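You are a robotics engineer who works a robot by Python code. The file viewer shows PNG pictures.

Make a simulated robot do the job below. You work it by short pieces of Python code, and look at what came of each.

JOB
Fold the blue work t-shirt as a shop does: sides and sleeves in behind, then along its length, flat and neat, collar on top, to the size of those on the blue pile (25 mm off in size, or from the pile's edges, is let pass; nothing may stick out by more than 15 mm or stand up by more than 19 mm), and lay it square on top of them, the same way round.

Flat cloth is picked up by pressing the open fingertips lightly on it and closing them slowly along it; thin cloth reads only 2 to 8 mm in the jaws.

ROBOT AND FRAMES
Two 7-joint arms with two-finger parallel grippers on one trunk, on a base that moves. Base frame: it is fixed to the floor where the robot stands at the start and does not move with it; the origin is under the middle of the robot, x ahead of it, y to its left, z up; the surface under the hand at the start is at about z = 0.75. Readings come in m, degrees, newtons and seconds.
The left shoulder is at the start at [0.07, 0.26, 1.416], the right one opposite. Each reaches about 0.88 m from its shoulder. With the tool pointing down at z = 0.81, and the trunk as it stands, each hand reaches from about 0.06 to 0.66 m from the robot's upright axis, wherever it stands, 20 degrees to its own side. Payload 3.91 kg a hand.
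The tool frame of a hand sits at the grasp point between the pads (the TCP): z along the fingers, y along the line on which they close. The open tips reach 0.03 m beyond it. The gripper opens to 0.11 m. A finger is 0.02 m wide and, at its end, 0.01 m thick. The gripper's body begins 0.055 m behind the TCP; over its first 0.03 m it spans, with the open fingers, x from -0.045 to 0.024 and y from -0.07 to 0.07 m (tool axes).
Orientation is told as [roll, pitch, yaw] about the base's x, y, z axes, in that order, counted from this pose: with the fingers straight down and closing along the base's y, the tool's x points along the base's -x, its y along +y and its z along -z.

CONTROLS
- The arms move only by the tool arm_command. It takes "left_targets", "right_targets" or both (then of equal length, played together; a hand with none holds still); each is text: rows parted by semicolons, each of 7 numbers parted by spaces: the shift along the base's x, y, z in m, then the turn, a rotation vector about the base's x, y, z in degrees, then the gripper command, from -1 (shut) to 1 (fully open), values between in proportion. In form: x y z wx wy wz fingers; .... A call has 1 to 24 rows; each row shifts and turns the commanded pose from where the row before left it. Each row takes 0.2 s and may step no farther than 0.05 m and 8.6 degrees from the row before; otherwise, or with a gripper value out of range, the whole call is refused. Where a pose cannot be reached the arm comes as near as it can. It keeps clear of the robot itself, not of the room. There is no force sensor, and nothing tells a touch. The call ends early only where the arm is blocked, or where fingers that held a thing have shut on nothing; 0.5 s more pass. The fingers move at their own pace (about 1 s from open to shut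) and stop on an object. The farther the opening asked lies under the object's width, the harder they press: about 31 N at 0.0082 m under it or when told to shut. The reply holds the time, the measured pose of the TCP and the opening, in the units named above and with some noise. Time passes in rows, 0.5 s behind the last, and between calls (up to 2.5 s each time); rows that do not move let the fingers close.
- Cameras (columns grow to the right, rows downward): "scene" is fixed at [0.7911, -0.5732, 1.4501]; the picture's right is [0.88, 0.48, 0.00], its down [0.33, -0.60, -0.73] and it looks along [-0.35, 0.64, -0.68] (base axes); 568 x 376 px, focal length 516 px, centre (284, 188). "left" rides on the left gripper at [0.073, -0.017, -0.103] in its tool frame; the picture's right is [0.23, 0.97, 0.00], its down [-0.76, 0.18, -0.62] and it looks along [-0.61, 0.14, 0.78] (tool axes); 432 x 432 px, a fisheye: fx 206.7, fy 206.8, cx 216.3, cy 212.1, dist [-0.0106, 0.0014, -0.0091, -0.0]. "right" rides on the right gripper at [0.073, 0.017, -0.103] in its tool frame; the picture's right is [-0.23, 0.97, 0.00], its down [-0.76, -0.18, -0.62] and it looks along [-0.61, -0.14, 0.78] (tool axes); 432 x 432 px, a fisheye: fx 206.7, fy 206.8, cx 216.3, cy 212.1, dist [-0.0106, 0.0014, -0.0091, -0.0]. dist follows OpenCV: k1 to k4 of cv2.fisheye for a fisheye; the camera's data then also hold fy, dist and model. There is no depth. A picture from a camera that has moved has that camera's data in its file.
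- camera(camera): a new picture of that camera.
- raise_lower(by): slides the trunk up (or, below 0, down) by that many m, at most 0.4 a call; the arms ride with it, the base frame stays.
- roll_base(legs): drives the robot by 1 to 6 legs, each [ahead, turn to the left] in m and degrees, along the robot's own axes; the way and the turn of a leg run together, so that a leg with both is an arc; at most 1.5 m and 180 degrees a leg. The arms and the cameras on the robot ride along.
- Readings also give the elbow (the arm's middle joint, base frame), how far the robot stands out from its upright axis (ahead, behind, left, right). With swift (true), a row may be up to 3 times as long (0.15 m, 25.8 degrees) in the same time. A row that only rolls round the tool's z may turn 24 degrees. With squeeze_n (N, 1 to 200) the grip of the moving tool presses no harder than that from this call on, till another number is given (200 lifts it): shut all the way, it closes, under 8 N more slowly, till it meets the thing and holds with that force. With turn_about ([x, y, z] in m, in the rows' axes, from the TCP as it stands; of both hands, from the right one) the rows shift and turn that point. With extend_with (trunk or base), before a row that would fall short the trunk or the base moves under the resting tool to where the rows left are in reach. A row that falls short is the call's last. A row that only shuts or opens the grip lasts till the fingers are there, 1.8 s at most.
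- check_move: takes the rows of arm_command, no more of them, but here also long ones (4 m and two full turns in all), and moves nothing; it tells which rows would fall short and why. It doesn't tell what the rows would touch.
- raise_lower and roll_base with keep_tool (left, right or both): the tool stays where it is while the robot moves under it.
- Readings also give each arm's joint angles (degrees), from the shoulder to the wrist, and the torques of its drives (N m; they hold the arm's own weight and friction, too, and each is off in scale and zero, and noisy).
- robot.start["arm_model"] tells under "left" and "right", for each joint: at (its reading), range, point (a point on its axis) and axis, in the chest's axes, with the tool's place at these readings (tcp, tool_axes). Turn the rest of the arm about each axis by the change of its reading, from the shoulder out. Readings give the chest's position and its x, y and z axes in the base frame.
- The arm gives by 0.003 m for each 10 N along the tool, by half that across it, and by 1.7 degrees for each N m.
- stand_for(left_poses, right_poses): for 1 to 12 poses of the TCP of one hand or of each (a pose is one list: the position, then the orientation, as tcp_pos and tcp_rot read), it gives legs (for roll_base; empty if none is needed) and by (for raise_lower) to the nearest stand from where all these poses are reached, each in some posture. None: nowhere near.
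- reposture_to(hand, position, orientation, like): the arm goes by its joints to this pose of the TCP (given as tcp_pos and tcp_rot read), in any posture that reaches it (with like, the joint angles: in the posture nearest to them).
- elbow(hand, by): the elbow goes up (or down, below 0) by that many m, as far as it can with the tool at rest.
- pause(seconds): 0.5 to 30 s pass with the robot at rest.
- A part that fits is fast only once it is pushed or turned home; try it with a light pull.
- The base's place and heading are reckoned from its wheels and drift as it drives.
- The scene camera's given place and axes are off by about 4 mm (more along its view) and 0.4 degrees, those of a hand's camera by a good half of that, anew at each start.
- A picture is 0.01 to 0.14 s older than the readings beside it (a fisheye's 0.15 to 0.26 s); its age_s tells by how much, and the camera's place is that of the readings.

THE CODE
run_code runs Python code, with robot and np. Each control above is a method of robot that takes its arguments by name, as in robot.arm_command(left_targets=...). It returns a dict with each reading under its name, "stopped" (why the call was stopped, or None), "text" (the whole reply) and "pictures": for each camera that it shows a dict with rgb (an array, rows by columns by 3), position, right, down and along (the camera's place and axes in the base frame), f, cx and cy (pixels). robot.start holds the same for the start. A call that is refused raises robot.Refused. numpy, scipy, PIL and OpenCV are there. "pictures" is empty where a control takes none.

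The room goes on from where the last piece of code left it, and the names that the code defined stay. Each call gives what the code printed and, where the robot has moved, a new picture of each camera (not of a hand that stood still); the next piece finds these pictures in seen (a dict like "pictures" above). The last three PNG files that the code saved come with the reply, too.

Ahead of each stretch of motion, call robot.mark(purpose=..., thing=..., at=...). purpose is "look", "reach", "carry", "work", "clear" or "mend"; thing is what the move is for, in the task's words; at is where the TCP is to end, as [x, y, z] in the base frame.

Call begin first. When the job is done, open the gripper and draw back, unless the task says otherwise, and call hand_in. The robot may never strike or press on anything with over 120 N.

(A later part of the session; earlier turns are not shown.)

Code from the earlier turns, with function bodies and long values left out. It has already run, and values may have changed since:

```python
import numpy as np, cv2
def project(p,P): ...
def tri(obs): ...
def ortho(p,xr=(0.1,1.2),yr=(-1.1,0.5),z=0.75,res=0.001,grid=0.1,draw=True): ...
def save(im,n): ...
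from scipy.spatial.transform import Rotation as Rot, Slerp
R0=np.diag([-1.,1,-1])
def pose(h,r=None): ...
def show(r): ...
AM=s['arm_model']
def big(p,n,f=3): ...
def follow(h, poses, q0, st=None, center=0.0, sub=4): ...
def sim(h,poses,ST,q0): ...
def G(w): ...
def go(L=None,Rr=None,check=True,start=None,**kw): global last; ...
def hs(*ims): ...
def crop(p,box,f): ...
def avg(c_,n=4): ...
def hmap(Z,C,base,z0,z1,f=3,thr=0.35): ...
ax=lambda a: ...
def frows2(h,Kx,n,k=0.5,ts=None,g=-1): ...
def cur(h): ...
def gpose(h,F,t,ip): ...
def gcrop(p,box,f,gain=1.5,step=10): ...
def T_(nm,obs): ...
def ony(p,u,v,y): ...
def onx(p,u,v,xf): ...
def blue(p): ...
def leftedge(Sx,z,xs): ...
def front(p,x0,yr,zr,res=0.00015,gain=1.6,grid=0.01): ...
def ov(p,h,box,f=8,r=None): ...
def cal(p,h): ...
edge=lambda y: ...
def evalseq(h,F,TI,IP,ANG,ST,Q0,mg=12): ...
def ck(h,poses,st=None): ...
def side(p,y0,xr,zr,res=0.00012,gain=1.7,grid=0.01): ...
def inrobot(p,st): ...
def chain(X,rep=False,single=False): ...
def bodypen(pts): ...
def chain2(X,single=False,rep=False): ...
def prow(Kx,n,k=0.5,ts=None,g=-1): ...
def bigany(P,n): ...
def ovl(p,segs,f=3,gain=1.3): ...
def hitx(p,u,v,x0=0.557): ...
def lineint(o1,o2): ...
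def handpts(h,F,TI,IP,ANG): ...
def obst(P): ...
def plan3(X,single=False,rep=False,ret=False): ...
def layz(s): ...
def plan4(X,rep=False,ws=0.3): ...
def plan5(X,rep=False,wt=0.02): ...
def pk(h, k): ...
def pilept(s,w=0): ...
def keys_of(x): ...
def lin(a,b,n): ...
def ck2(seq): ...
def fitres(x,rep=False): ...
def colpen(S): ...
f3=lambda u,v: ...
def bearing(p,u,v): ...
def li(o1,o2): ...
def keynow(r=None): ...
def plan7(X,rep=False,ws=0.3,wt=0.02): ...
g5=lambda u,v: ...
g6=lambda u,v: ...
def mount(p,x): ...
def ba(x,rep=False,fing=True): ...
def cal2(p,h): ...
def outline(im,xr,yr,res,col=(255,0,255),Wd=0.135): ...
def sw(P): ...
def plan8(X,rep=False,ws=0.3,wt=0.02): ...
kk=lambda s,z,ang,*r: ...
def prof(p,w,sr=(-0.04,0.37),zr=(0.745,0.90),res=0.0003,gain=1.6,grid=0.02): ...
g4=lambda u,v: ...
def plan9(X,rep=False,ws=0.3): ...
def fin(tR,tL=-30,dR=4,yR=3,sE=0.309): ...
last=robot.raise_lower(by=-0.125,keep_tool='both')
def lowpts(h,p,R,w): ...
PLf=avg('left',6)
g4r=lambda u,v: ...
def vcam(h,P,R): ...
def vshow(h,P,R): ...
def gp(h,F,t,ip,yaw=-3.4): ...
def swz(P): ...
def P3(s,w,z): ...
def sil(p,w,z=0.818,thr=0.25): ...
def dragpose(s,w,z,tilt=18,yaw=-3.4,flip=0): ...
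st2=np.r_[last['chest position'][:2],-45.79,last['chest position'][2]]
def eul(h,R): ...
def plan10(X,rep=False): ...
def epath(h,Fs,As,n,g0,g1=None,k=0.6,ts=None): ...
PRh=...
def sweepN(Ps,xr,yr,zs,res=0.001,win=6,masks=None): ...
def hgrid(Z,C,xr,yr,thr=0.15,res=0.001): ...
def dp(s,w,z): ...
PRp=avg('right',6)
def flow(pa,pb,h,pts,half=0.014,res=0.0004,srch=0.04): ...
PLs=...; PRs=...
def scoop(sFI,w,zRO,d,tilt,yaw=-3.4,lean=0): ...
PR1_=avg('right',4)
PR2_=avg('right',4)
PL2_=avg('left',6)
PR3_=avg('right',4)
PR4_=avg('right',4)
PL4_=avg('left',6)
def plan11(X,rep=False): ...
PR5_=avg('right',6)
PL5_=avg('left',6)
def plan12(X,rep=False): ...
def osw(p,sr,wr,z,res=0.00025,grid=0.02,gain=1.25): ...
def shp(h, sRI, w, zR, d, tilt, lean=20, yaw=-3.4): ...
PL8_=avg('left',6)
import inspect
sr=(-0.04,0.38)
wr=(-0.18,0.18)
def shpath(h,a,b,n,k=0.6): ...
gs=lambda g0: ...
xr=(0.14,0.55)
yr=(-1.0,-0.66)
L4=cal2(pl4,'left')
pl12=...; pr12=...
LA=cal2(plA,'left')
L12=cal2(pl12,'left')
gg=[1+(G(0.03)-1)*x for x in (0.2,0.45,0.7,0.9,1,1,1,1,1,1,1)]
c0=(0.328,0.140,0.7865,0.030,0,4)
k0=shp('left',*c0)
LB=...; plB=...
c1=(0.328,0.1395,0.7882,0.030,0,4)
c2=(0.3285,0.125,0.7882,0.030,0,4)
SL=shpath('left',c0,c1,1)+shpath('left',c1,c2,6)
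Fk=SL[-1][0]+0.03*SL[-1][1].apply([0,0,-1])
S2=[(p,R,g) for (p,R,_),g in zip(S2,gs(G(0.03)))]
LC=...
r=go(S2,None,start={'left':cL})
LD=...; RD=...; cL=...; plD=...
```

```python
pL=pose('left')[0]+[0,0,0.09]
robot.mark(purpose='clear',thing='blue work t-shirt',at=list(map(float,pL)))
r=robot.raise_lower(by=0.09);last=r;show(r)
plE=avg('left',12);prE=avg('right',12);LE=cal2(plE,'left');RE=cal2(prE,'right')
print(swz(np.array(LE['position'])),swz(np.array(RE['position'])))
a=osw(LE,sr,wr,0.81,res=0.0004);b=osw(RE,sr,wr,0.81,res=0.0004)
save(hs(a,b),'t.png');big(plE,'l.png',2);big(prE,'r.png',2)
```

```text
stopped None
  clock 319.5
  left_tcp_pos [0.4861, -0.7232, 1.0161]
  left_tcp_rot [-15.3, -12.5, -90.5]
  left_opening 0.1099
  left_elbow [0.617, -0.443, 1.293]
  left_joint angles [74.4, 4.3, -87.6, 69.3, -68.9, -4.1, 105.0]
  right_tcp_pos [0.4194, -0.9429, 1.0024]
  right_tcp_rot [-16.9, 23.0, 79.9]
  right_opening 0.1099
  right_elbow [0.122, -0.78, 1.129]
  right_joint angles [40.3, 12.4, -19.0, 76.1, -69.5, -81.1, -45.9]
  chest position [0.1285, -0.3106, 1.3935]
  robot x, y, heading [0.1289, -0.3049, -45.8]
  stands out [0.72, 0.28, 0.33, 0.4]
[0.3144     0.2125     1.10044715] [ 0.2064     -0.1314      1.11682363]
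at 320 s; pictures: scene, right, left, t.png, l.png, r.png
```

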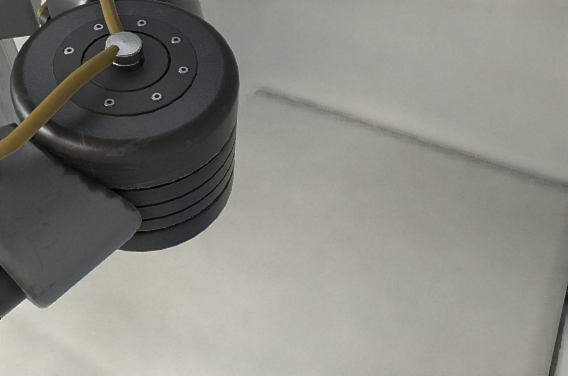

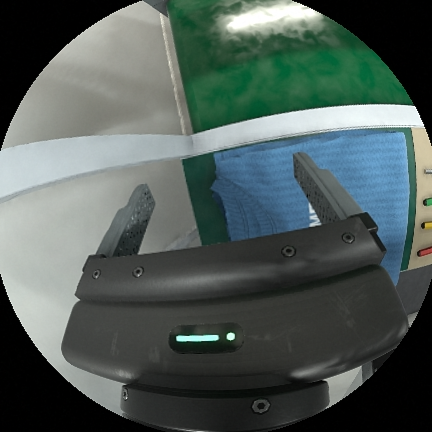

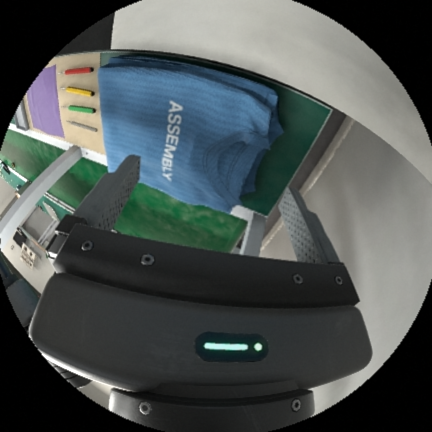

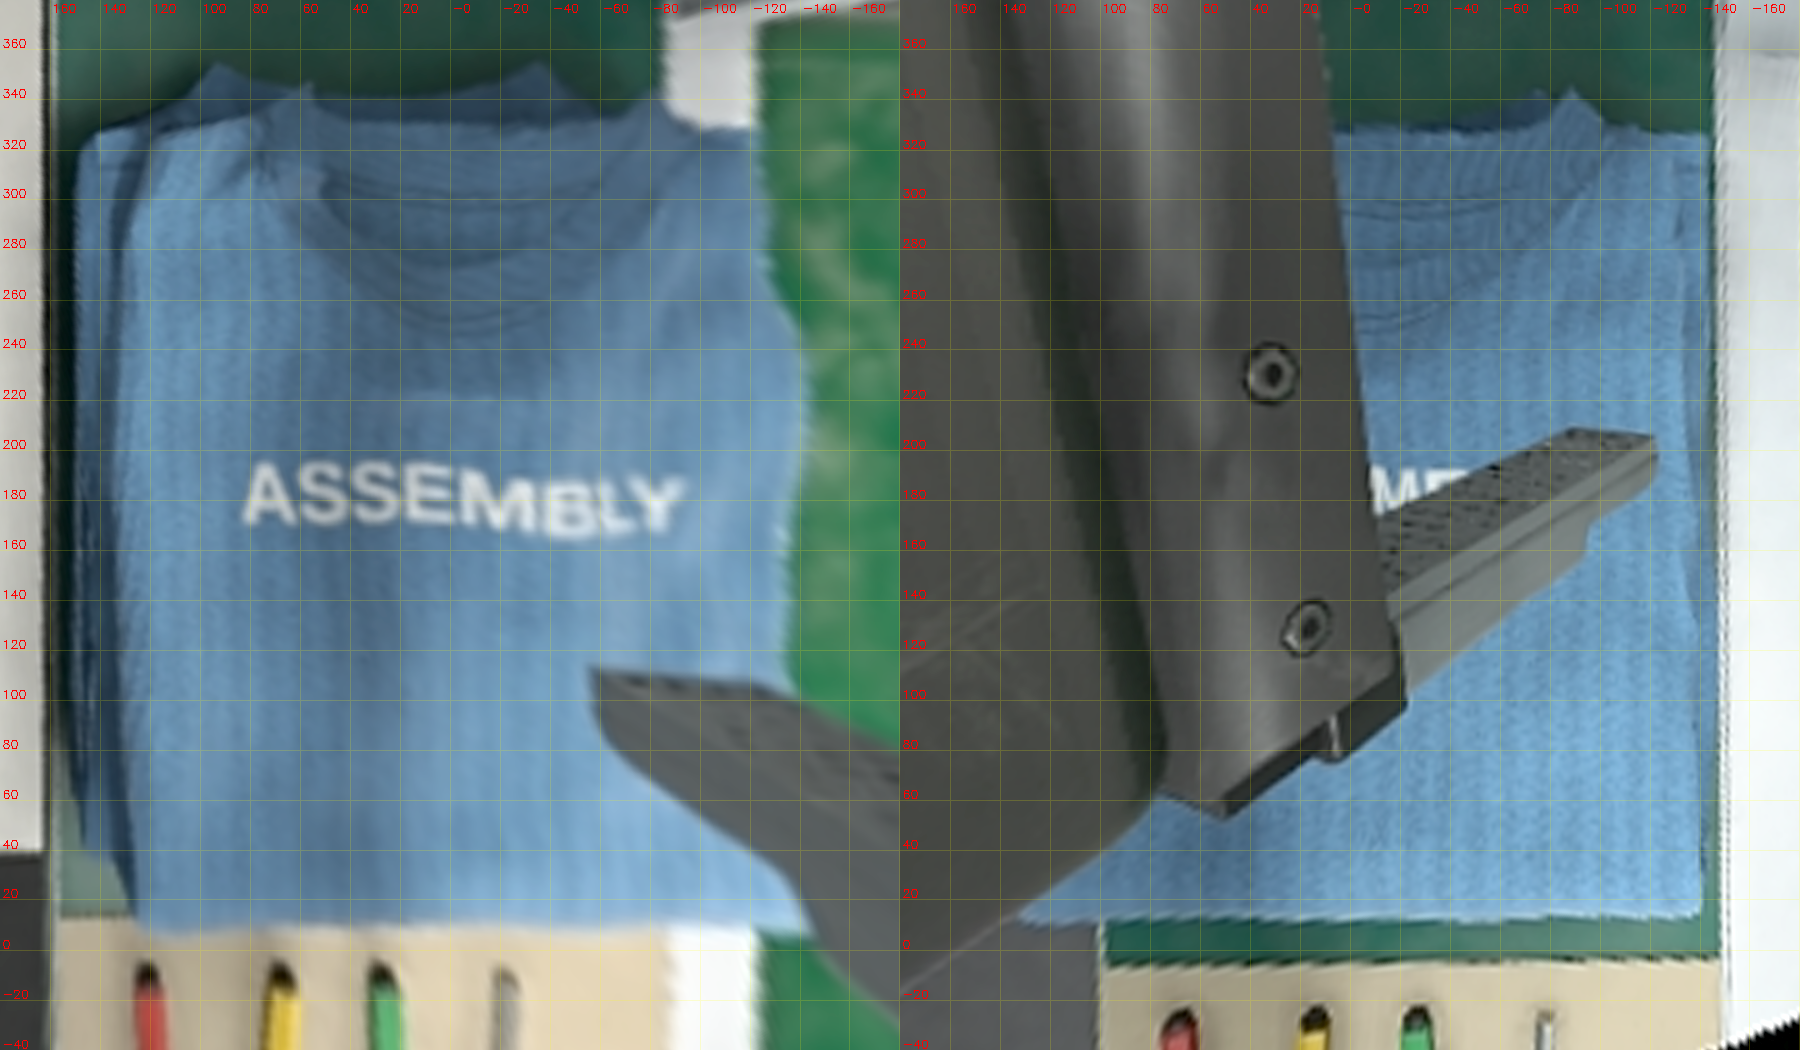

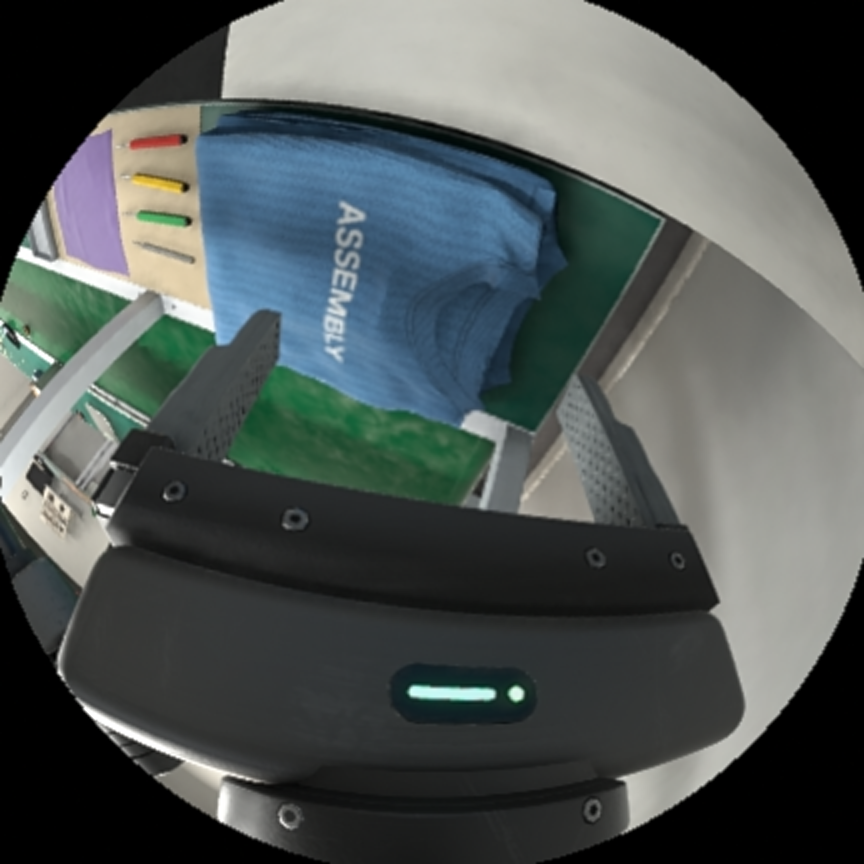

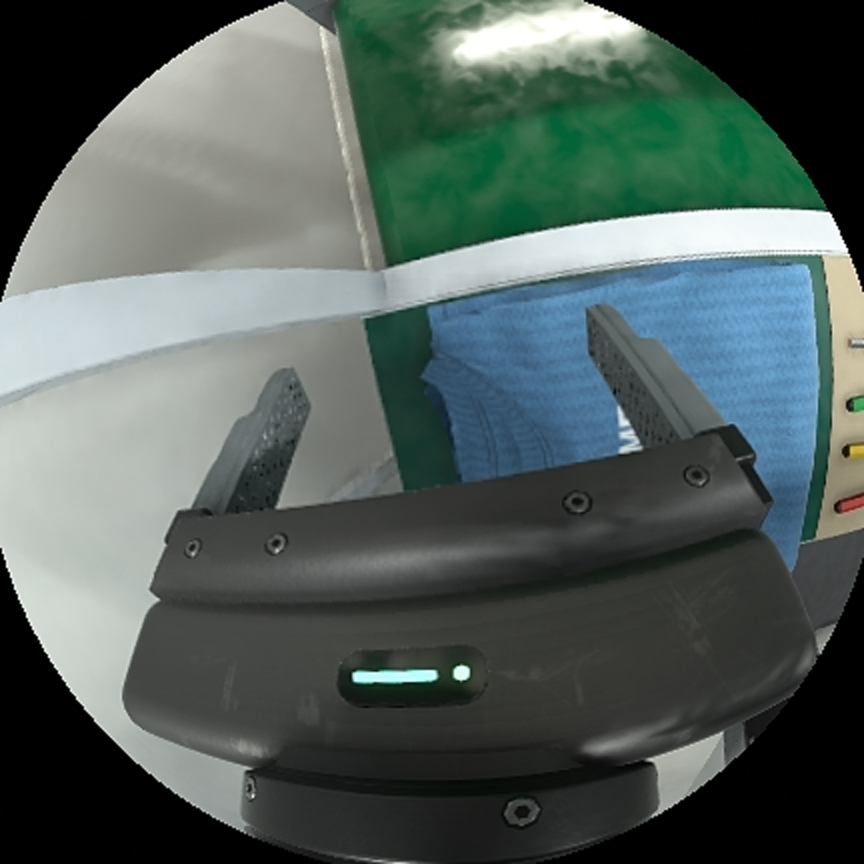

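```python
zs=np.arange(0.785,0.845,0.001)
Z,C=sweepN([LD,LE,RD,RE],xr,yr,zs,win=8)
hgrid(Z,C,xr,yr,thr=0.2)
Z2,C2=sweepN([LD,LE],xr,yr,zs,win=8)
save(hmap(Z,C,ortho(LE,xr,yr,0.81,0.001,draw=False),0.795,0.835,f=2,thr=0.2),'h.png')
save(hs(*[osw(p,(0.27,0.37),(0.02,0.16),0.81,res=0.0002,gain=1.6,grid=0.01) for p in (LD,LE)]),'o.png')
save(outline(ortho(LE,xr,yr,0.81,0.0005,draw=False),xr,yr,0.0005),'t.png')
```

```text
s\w  120  100   80   60   40   20   -0  -20  -40  -60  -80 -100 -120
  340  838  787  785  805  800  799  819  808  804  802    .  792  790
  320  802  811  807  807  815  800  802  805  804  801  802    .    .
  300  801  812  810  807  803  796  803  801  799  803  806  806  807
  280  800  810  810  805  801  828  804  805  801  808  808  807  808
  260  805  812  813  813  811  814  810  809  810  811  812  812  835
  240  808  810  809  810  811  810  812  811  816  814  814  815  817
  220  810  808  805  805  806  844  812  821  820  815  814  815  818
  200  810  808  805  805  805  804  808  817  819  840  812  813  816
  180  813  810  807  806  805  804  805  812  817  812  810  809  810
  160  815  813  808  808  806  801  803    .  814  812  809  808  809
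  140  817  814  812  813  810  809  805    .    .  844  809  808  809
  120  817  816  813  815  815  811  807  844  827  831  833  830  832
  100  818  817  814  814  815  813  811  810  817  826  825  824  824
   80  818  818  813  814  815  813  811  811  813  824  823  822  823
   60  817  817  819  816  815  813  812  813  815  816  815  818  821
   40  814  799  821  819  818  816  816  817  819  819    .  817  820
   20  812  834  831  830  830  827    .    .    .  823    .    .  822
at 320 s; pictures: h.png, o.png, t.png
```

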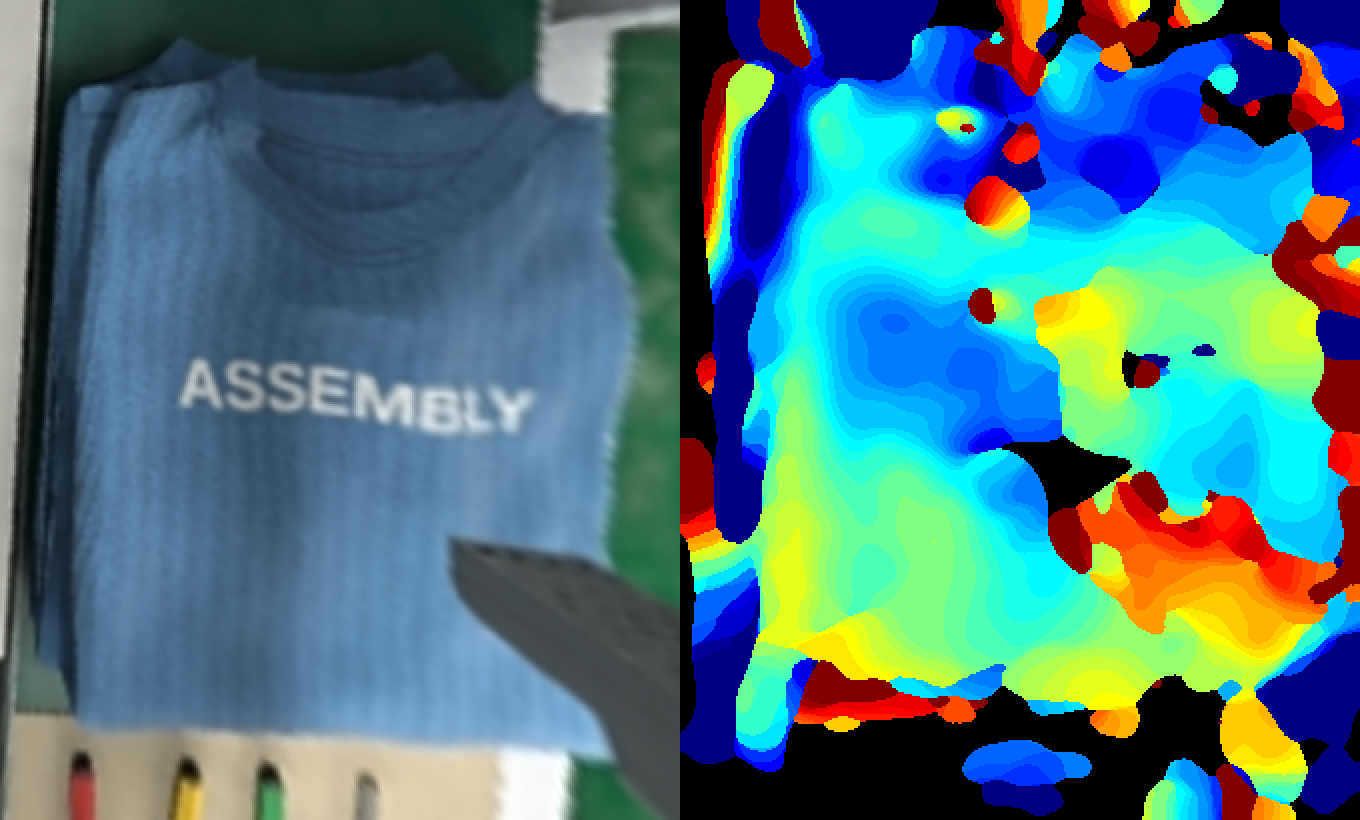

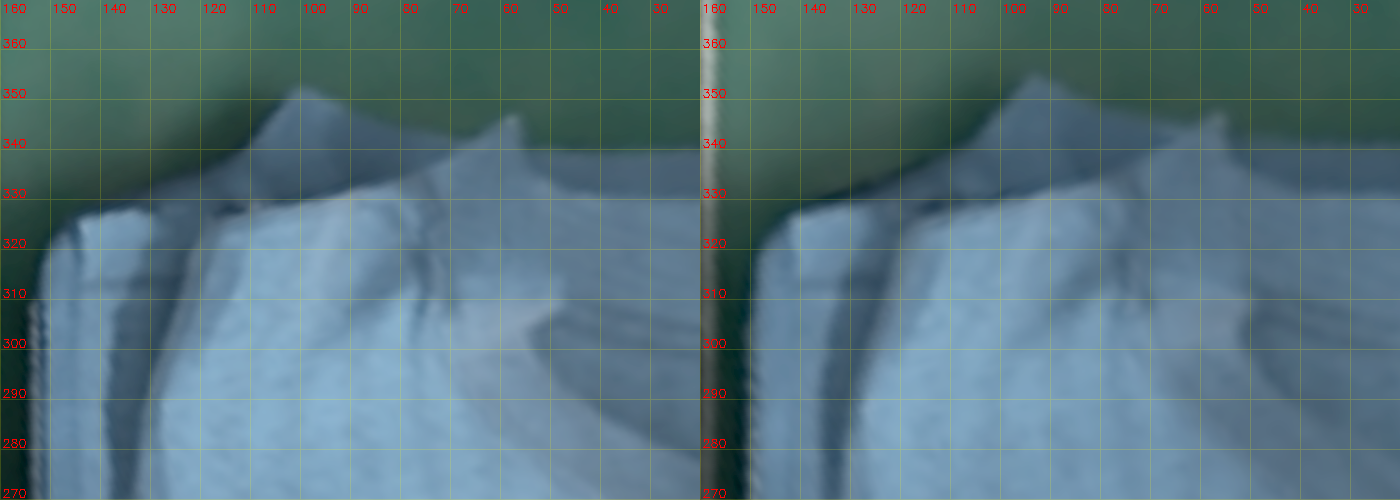

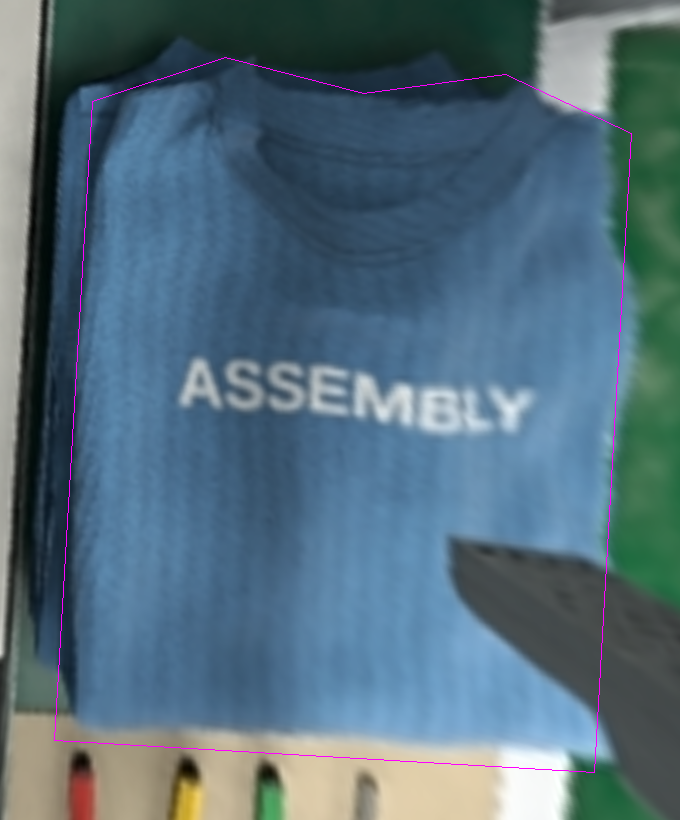

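```python
def sil(p,w,sc=0.03,zr=(0.80,0.85)):
    # height at which the view ray through the line (sc,w) leaves the blue cloth
    zz=np.arange(zr[0],zr[1],0.0002);P=np.array([P3(sc,w,z) for z in zz]);u,v=project(p,P)
    c=cv2.remap(p['rgb'].astype(np.float32),u[None].astype(np.float32),v[None].astype(np.float32),cv2.INTER_LINEAR)[0]
    b=c[:,2]-c[:,0];b0=np.median(b[:20]);b1=np.median(b[-20:])
    if b0<25 or b1>b0-20 or c[-20:].mean()<8: return np.nan
    i=np.argmax(b<(b0+b1)/2);return zz[i]
ws=np.arange(0.12,-0.135,-0.02)
print('w     ',' '.join(f'{w*1e3:6.0f}' for w in ws))
for nm,p in (('L12',L12),('LB',LB),('LC',LC),('LD',LD),('LE',LE),('RD',RD),('RE',RE),('R12',cal2(pr12,'right')),('L4',L4),('PL8',cal2(PL8_,'left'))):
    c=swz(np.array(p['position']));print(f'{nm:5s} ',' '.join(f'{sil(p,w,zr=(0.80,0.87))*1e3:6.1f}' for w in ws),c.round(3),'elev',round(np.degrees(np.arctan2(c[2]-0.822,c[0]-0.03))))
save(hs(gcrop(plB,(0,170,100,310),7,gain=1.2),gcrop(pl12,(0,130,100,270),7,gain=1.2)),'c.png')
save(hs(gcrop(plD,(300,100,380,180),8),gcrop(plE,(290,80,370,160),8)),'b.png')
```

```text
w         120    100     80     60     40     20     -0    -20    -40    -60    -80   -100   -120
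L12       nan    nan    nan    nan    nan  820.6  821.0  823.8  825.0  824.2  824.0  824.2  825.8 [0.285 0.228 0.909] elev 19
LB        nan    nan    nan    nan    nan    nan    nan    nan    nan  825.0  825.0  824.6  825.8 [0.328 0.225 0.917] elev 18
LC        nan    nan    nan    nan    nan    nan    nan    nan    nan  823.0  822.8  823.0  823.4 [0.328 0.21  0.918] elev 18
LD      829.0  827.2  825.4  826.0  824.8  824.6  823.2  824.0  824.2  824.0  826.2  827.4  825.4 [0.315 0.213 1.011] elev 34
LE      833.0  835.0  830.2  826.8  830.2  829.2  829.2  830.6  828.8  826.6  826.2  829.0  827.4 [0.314 0.212 1.1  ] elev 44
RD        nan    nan    nan    nan    nan    nan    nan    nan    nan    nan    nan    nan    nan [ 0.206 -0.131  1.028] elev 49
RE        nan  840.4  839.4  855.2  858.2  856.2  845.2  853.4  854.0  854.6  853.0  853.6  842.8 [ 0.206 -0.131  1.117] elev 59
R12       nan    nan    nan    nan    nan  824.6    nan    nan    nan    nan    nan    nan    nan [ 0.208 -0.146  0.951] elev 36
L4        nan    nan    nan    nan    nan    nan    nan  823.6  823.6  822.8  822.4  821.6  822.6 [0.308 0.209 0.911] elev 18
PL8       nan    nan    nan    nan    nan    nan    nan  825.8  826.8  827.4  827.8  828.2  821.8 [0.293 0.192 0.905] elev 17
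at 320 s; pictures: c.png, b.png
```

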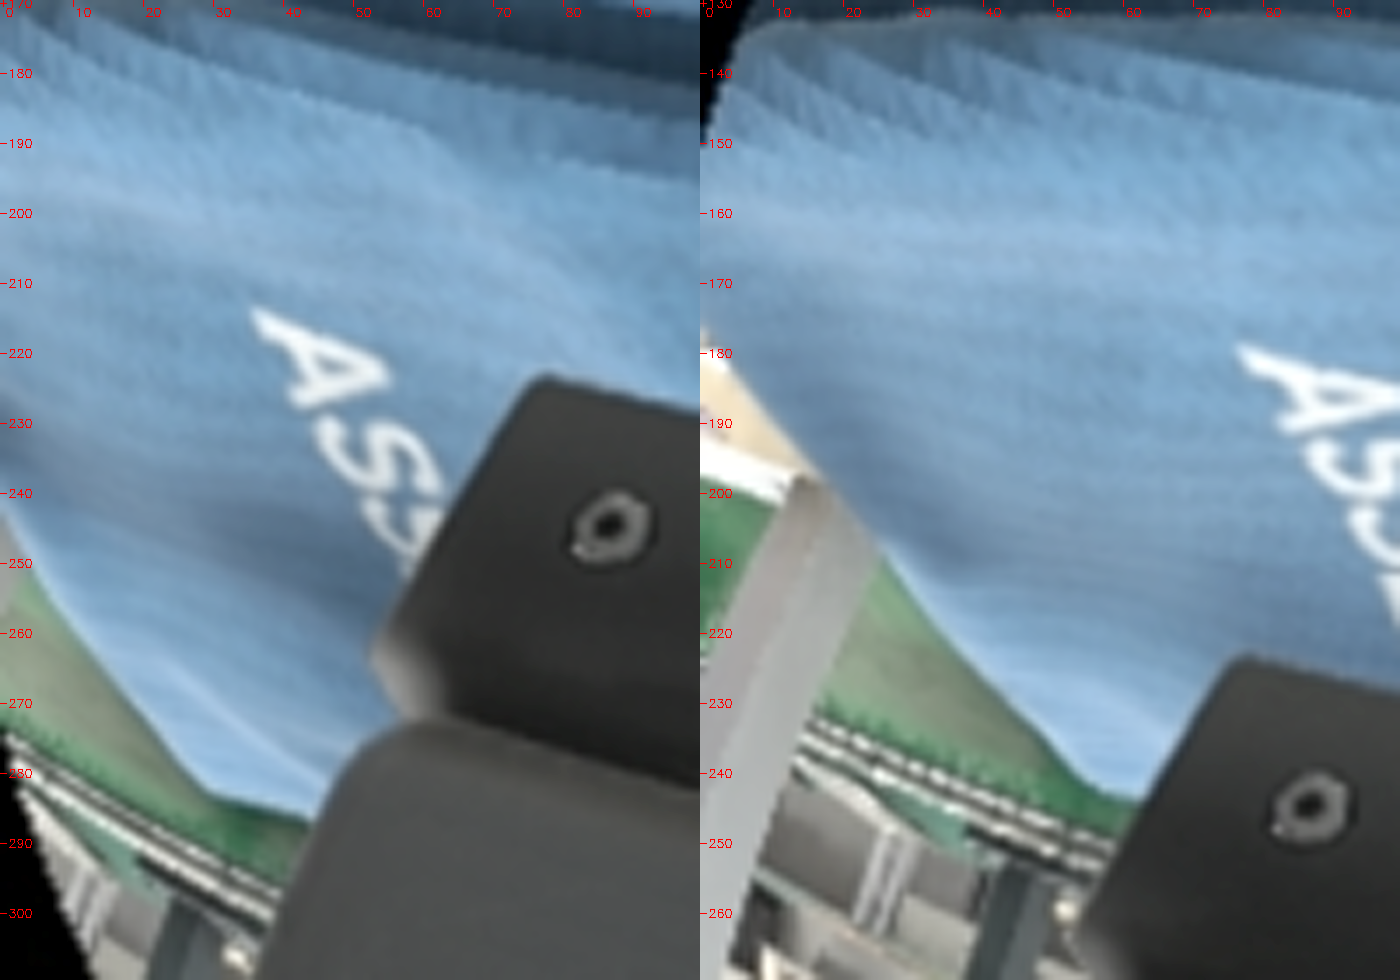

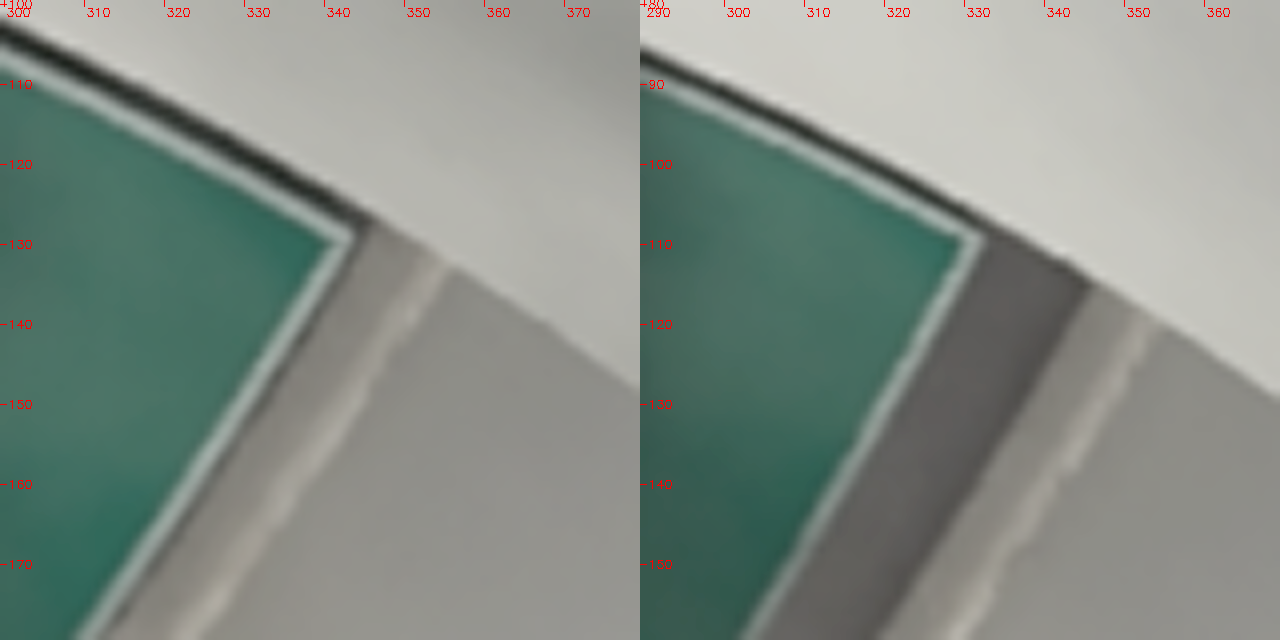

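```python
X,e=tri([(LD,341.2,129.3),(LE,330.3,109.6)]);print('bench corner',swz(X).round(4),e)
ims=[osw(cal2(p,'right'),(-0.05,0.07),(-0.16,0.16),0.775,res=0.0004,gain=1.6,grid=0.01) for p in (PRh,PRp,PRs,PR5_)]
save(np.vstack(ims),'n.png')
ims=[osw(p,(0.29,0.38),(-0.16,0.16),0.775,res=0.0004,gain=1.7,grid=0.01) for p in (cal2(PLf,'left'),LC,LD,LE,RE)]
save(np.vstack(ims),'f.png')
```

```text
bench corner [0.4211 0.1452 0.7439] [7.354506587120399e-05, 7.354506587164408e-05]
at 320 s; pictures: n.png, f.png
```

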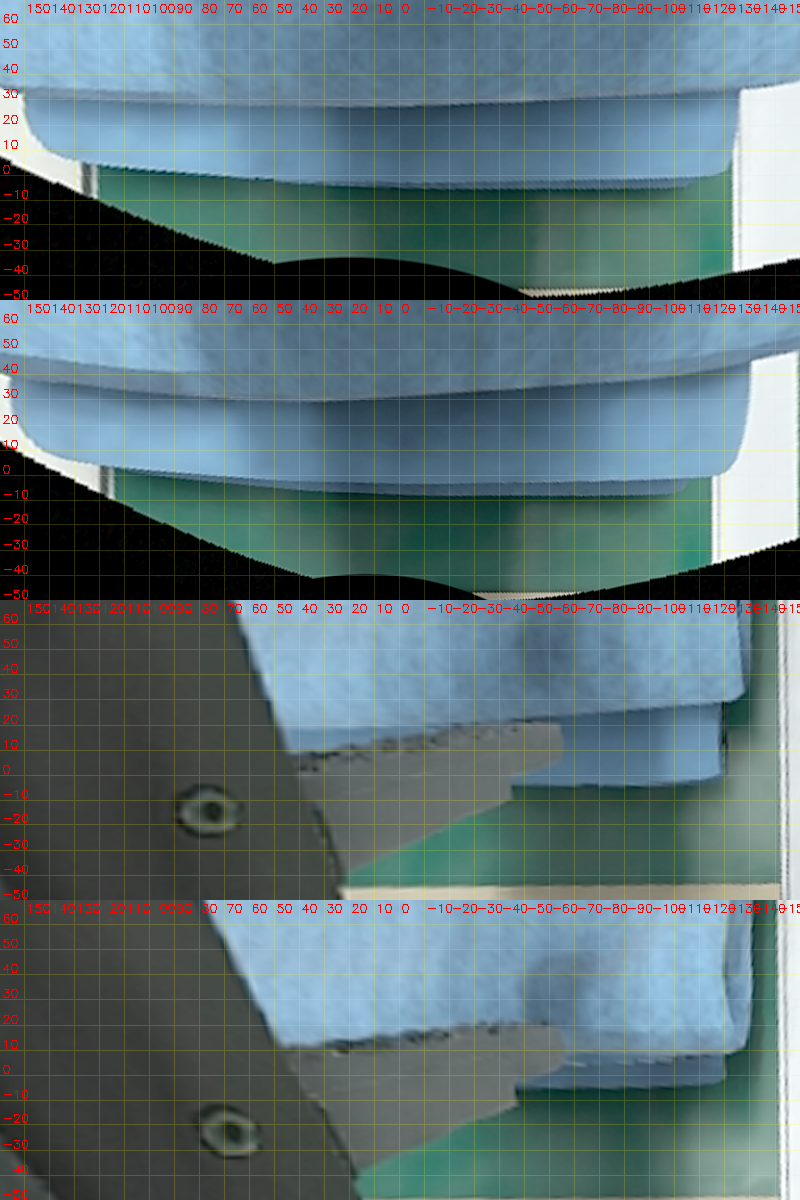

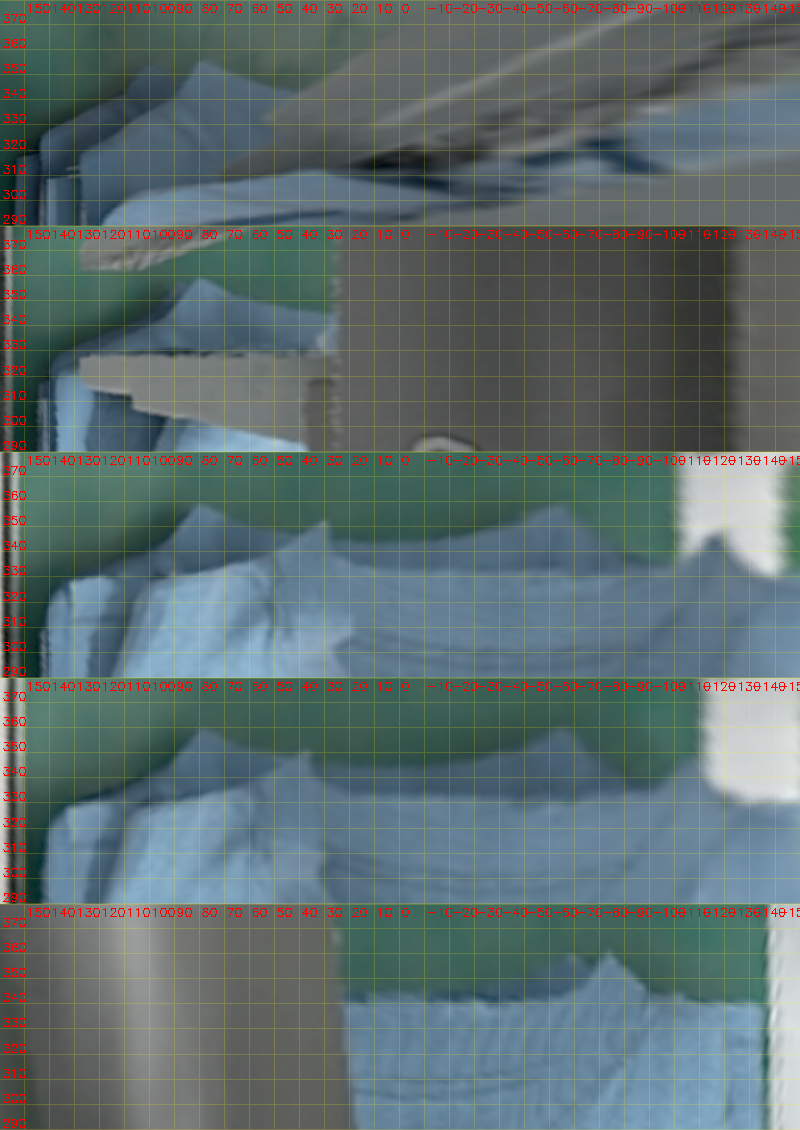

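```python
def hand_of(p,h):
    # tool pose from the told camera data
    sg=-1 if h=='left' else 1
    Ct=np.array([[-0.23*sg,0.97,0.0],[-0.76,-0.18*sg,-0.62],[-0.61,-0.14*sg,0.78]]).T
    Cw=np.array([p['right'],p['down'],p['along']]).T
    U,_,Vt=np.linalg.svd(Cw@Ct.T);M=U@Vt
    t=np.array(p['position'])-M@np.array([0.073,0.017*sg,-0.103])
    return t,Rot.from_matrix(M@R0.T)
for nm in ['prE','PRs','PR1_','PR2_','PR3_','PR4_','PR5_','PR6_','PRp','PR7_','PR8_','PR9_']:
    t,R=hand_of(globals()[nm],'right');print(nm,swz(t+0.03*R.apply([0,0,-1])).round(4),eul('right',R).round(1))
for nm in ['PL8_','PL9_']:
    t,R=hand_of(globals()[nm],'left');print(nm,swz(t+0.03*R.apply([0,0,-1])).round(4),eul('left',R).round(1))
g=lambda p:(255*(crop(p,(60,60,380,300),2)/255.)**(1/1.3)).astype(np.uint8)
save(np.vstack([hs(g(PRs),g(PR1_),g(PR2_)),hs(g(PR3_),g(PR4_),g(PR5_))]),'r.png')
save(hs(*[osw(cal2(p,'left'),(-0.06,0.38),(-0.17,0.17),0.81,res=0.0007) for p in (PLs,PL2_,PL4_,PL5_)]),'l.png')
```

```text
prE [ 0.261  -0.1177  0.9752] [15.5 24.  -3.1]
PRs [ 0.0311 -0.0815  0.8409] [20.   0.1 -3.1]
PR1_ [ 0.0308 -0.0843  0.7951] [19.8  0.4 -3.1]
PR2_ [ 0.0488 -0.0854  0.7977] [25.2  0.5 -3.1]
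PR3_ [ 0.0302 -0.0847  0.8037] [29.9 -0.  -3.3]
PR4_ [ 0.0142 -0.0855  0.804 ] [32.6  0.3 -3.1]
PR5_ [ 0.006  -0.0853  0.8511] [31.8  2.1 -3.2]
PR6_ [0.0203 0.0831 0.8403] [23.   0.1 -3.4]
PRp [ 0.0751 -0.0175  0.8019] [  0.  -26.1 -88.8]
PR7_ [ 0.2785 -0.1044  0.8565] [ 5.8 20.  -3.4]
PR8_ [ 0.2891 -0.1204  0.8046] [ 1.6 20.1 -3.5]
PR9_ [ 0.2796 -0.1204  0.8022] [ 1.7 20.2 -3.2]
PL8_ [0.3029 0.0771 0.8046] [-3.  19.8 -3.6]
PL9_ [0.294  0.0782 0.8038] [-2.9 19.7 -3.6]
at 320 s; pictures: r.png, l.png
```

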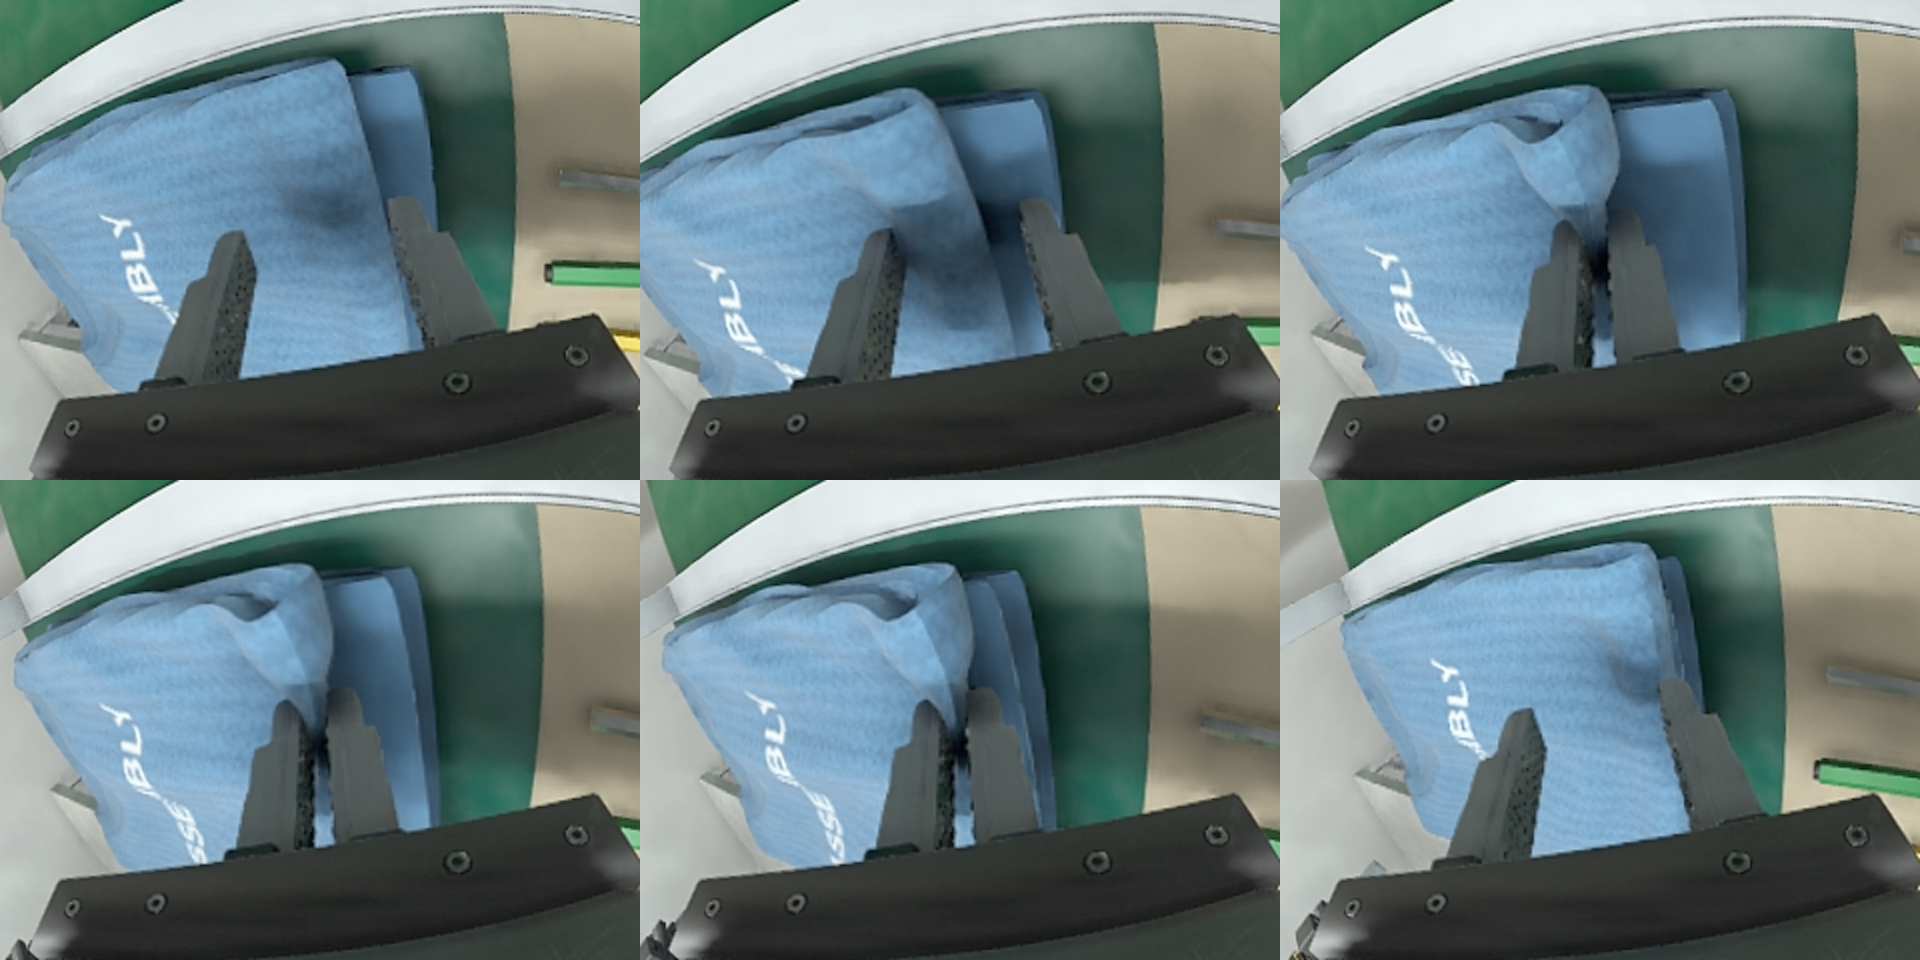

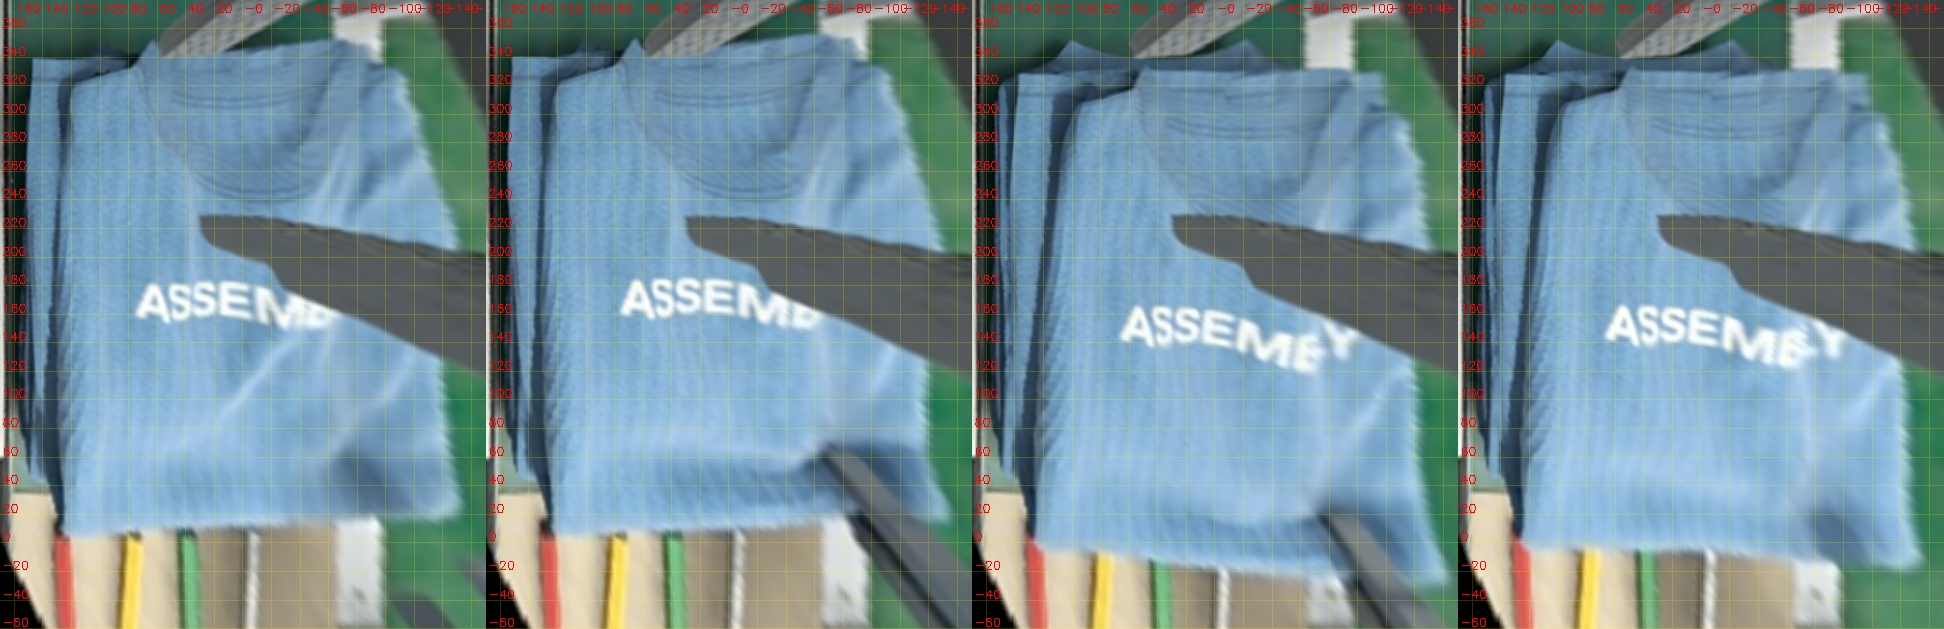

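```python
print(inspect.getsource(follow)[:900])
print(st2,AM['right']['range'])
qR=np.array(last['right_joint angles'])
def scF(sFI,w,zRO,d,t):
    p,R=scoop(sFI,w,zRO,d,t);return p+0.03*R.apply([0,0,-1])
W0=-0.008
for tl,ln in ((12,0),(18,0),(14,10)):
    Fh=P3(0.024,W0,0.845)
    S=epath('right',[P3(0.262,-0.118,0.888),P3(0.15,-0.07,0.885),Fh],[(16,24,-3.4),(32,12,-3.4),(tl+10,ln,-3.4)],12,1)
    poses=[s[:2] for s in S]+[scoop(0.046,W0,0.7875,0.05,tl,lean=ln),scoop(0.046,W0,0.791,0.005,22,lean=ln),scoop(0.016,W0,0.797,0.005,32,lean=ln)]
    o=follow('right',poses,qR,np.tile(np.array(st2,float),(len(poses),1)))
    lo,hi=np.array(AM['right']['range']).T
    print(tl,ln,[int(min((q-lo).min(),(hi-q).min())) for q,_,_,_ in o],[int(e*1e3) for _,e,_,_ in o])
o=sim('right',poses,st2,qR)
```

```text
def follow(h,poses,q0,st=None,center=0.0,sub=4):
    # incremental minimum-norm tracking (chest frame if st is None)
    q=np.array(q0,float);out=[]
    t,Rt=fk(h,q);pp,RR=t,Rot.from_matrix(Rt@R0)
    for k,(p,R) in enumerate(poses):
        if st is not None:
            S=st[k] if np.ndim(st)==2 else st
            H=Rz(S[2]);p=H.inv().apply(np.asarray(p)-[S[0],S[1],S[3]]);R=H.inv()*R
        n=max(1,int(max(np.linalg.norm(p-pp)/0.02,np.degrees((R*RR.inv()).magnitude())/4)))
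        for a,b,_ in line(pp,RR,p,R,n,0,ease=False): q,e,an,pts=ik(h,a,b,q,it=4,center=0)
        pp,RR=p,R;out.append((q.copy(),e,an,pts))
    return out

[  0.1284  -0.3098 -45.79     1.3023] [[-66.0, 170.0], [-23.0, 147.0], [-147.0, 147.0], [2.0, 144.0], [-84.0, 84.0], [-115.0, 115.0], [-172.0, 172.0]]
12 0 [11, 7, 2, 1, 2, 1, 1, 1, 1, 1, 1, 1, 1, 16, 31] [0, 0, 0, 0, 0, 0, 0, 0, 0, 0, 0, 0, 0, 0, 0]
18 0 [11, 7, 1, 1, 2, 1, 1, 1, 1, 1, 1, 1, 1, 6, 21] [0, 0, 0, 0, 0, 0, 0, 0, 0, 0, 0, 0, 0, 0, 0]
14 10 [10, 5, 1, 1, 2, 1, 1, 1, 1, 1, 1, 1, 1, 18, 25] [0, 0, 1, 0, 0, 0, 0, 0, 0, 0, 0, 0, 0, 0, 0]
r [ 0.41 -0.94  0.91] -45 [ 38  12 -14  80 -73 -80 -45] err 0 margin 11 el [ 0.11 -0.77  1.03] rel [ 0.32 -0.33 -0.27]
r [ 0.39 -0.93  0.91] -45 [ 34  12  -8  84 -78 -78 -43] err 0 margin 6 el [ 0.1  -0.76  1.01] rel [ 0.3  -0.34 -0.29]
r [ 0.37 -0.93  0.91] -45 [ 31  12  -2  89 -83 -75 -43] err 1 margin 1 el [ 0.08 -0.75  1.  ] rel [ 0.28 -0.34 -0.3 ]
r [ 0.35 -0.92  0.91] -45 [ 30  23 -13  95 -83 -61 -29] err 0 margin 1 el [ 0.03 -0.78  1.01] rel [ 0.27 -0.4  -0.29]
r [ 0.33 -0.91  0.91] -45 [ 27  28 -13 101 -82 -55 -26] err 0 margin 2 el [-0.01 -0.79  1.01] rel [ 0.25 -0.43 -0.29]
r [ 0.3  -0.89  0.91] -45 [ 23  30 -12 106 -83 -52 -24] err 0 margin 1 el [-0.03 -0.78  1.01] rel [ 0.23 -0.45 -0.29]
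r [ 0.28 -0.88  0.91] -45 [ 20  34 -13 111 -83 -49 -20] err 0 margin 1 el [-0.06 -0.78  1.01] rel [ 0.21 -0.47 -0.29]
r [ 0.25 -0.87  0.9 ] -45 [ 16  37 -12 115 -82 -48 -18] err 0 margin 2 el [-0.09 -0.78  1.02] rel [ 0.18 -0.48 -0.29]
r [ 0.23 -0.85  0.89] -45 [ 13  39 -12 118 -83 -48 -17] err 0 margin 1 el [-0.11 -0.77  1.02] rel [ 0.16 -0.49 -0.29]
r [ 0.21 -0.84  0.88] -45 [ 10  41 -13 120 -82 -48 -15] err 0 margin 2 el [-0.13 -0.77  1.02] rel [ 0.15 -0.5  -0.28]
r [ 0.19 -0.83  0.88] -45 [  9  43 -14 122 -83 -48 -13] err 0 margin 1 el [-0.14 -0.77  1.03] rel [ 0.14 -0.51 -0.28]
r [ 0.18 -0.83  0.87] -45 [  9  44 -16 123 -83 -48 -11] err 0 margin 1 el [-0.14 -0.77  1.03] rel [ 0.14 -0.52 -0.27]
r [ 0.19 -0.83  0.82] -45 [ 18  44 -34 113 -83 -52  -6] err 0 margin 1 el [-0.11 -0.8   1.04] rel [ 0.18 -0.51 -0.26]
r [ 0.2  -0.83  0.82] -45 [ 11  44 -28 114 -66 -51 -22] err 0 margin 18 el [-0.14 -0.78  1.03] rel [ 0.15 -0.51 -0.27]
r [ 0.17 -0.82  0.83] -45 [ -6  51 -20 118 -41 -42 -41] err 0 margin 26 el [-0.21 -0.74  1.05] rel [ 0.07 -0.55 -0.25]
at 320 s; pictures: none, as the robot has not moved
```

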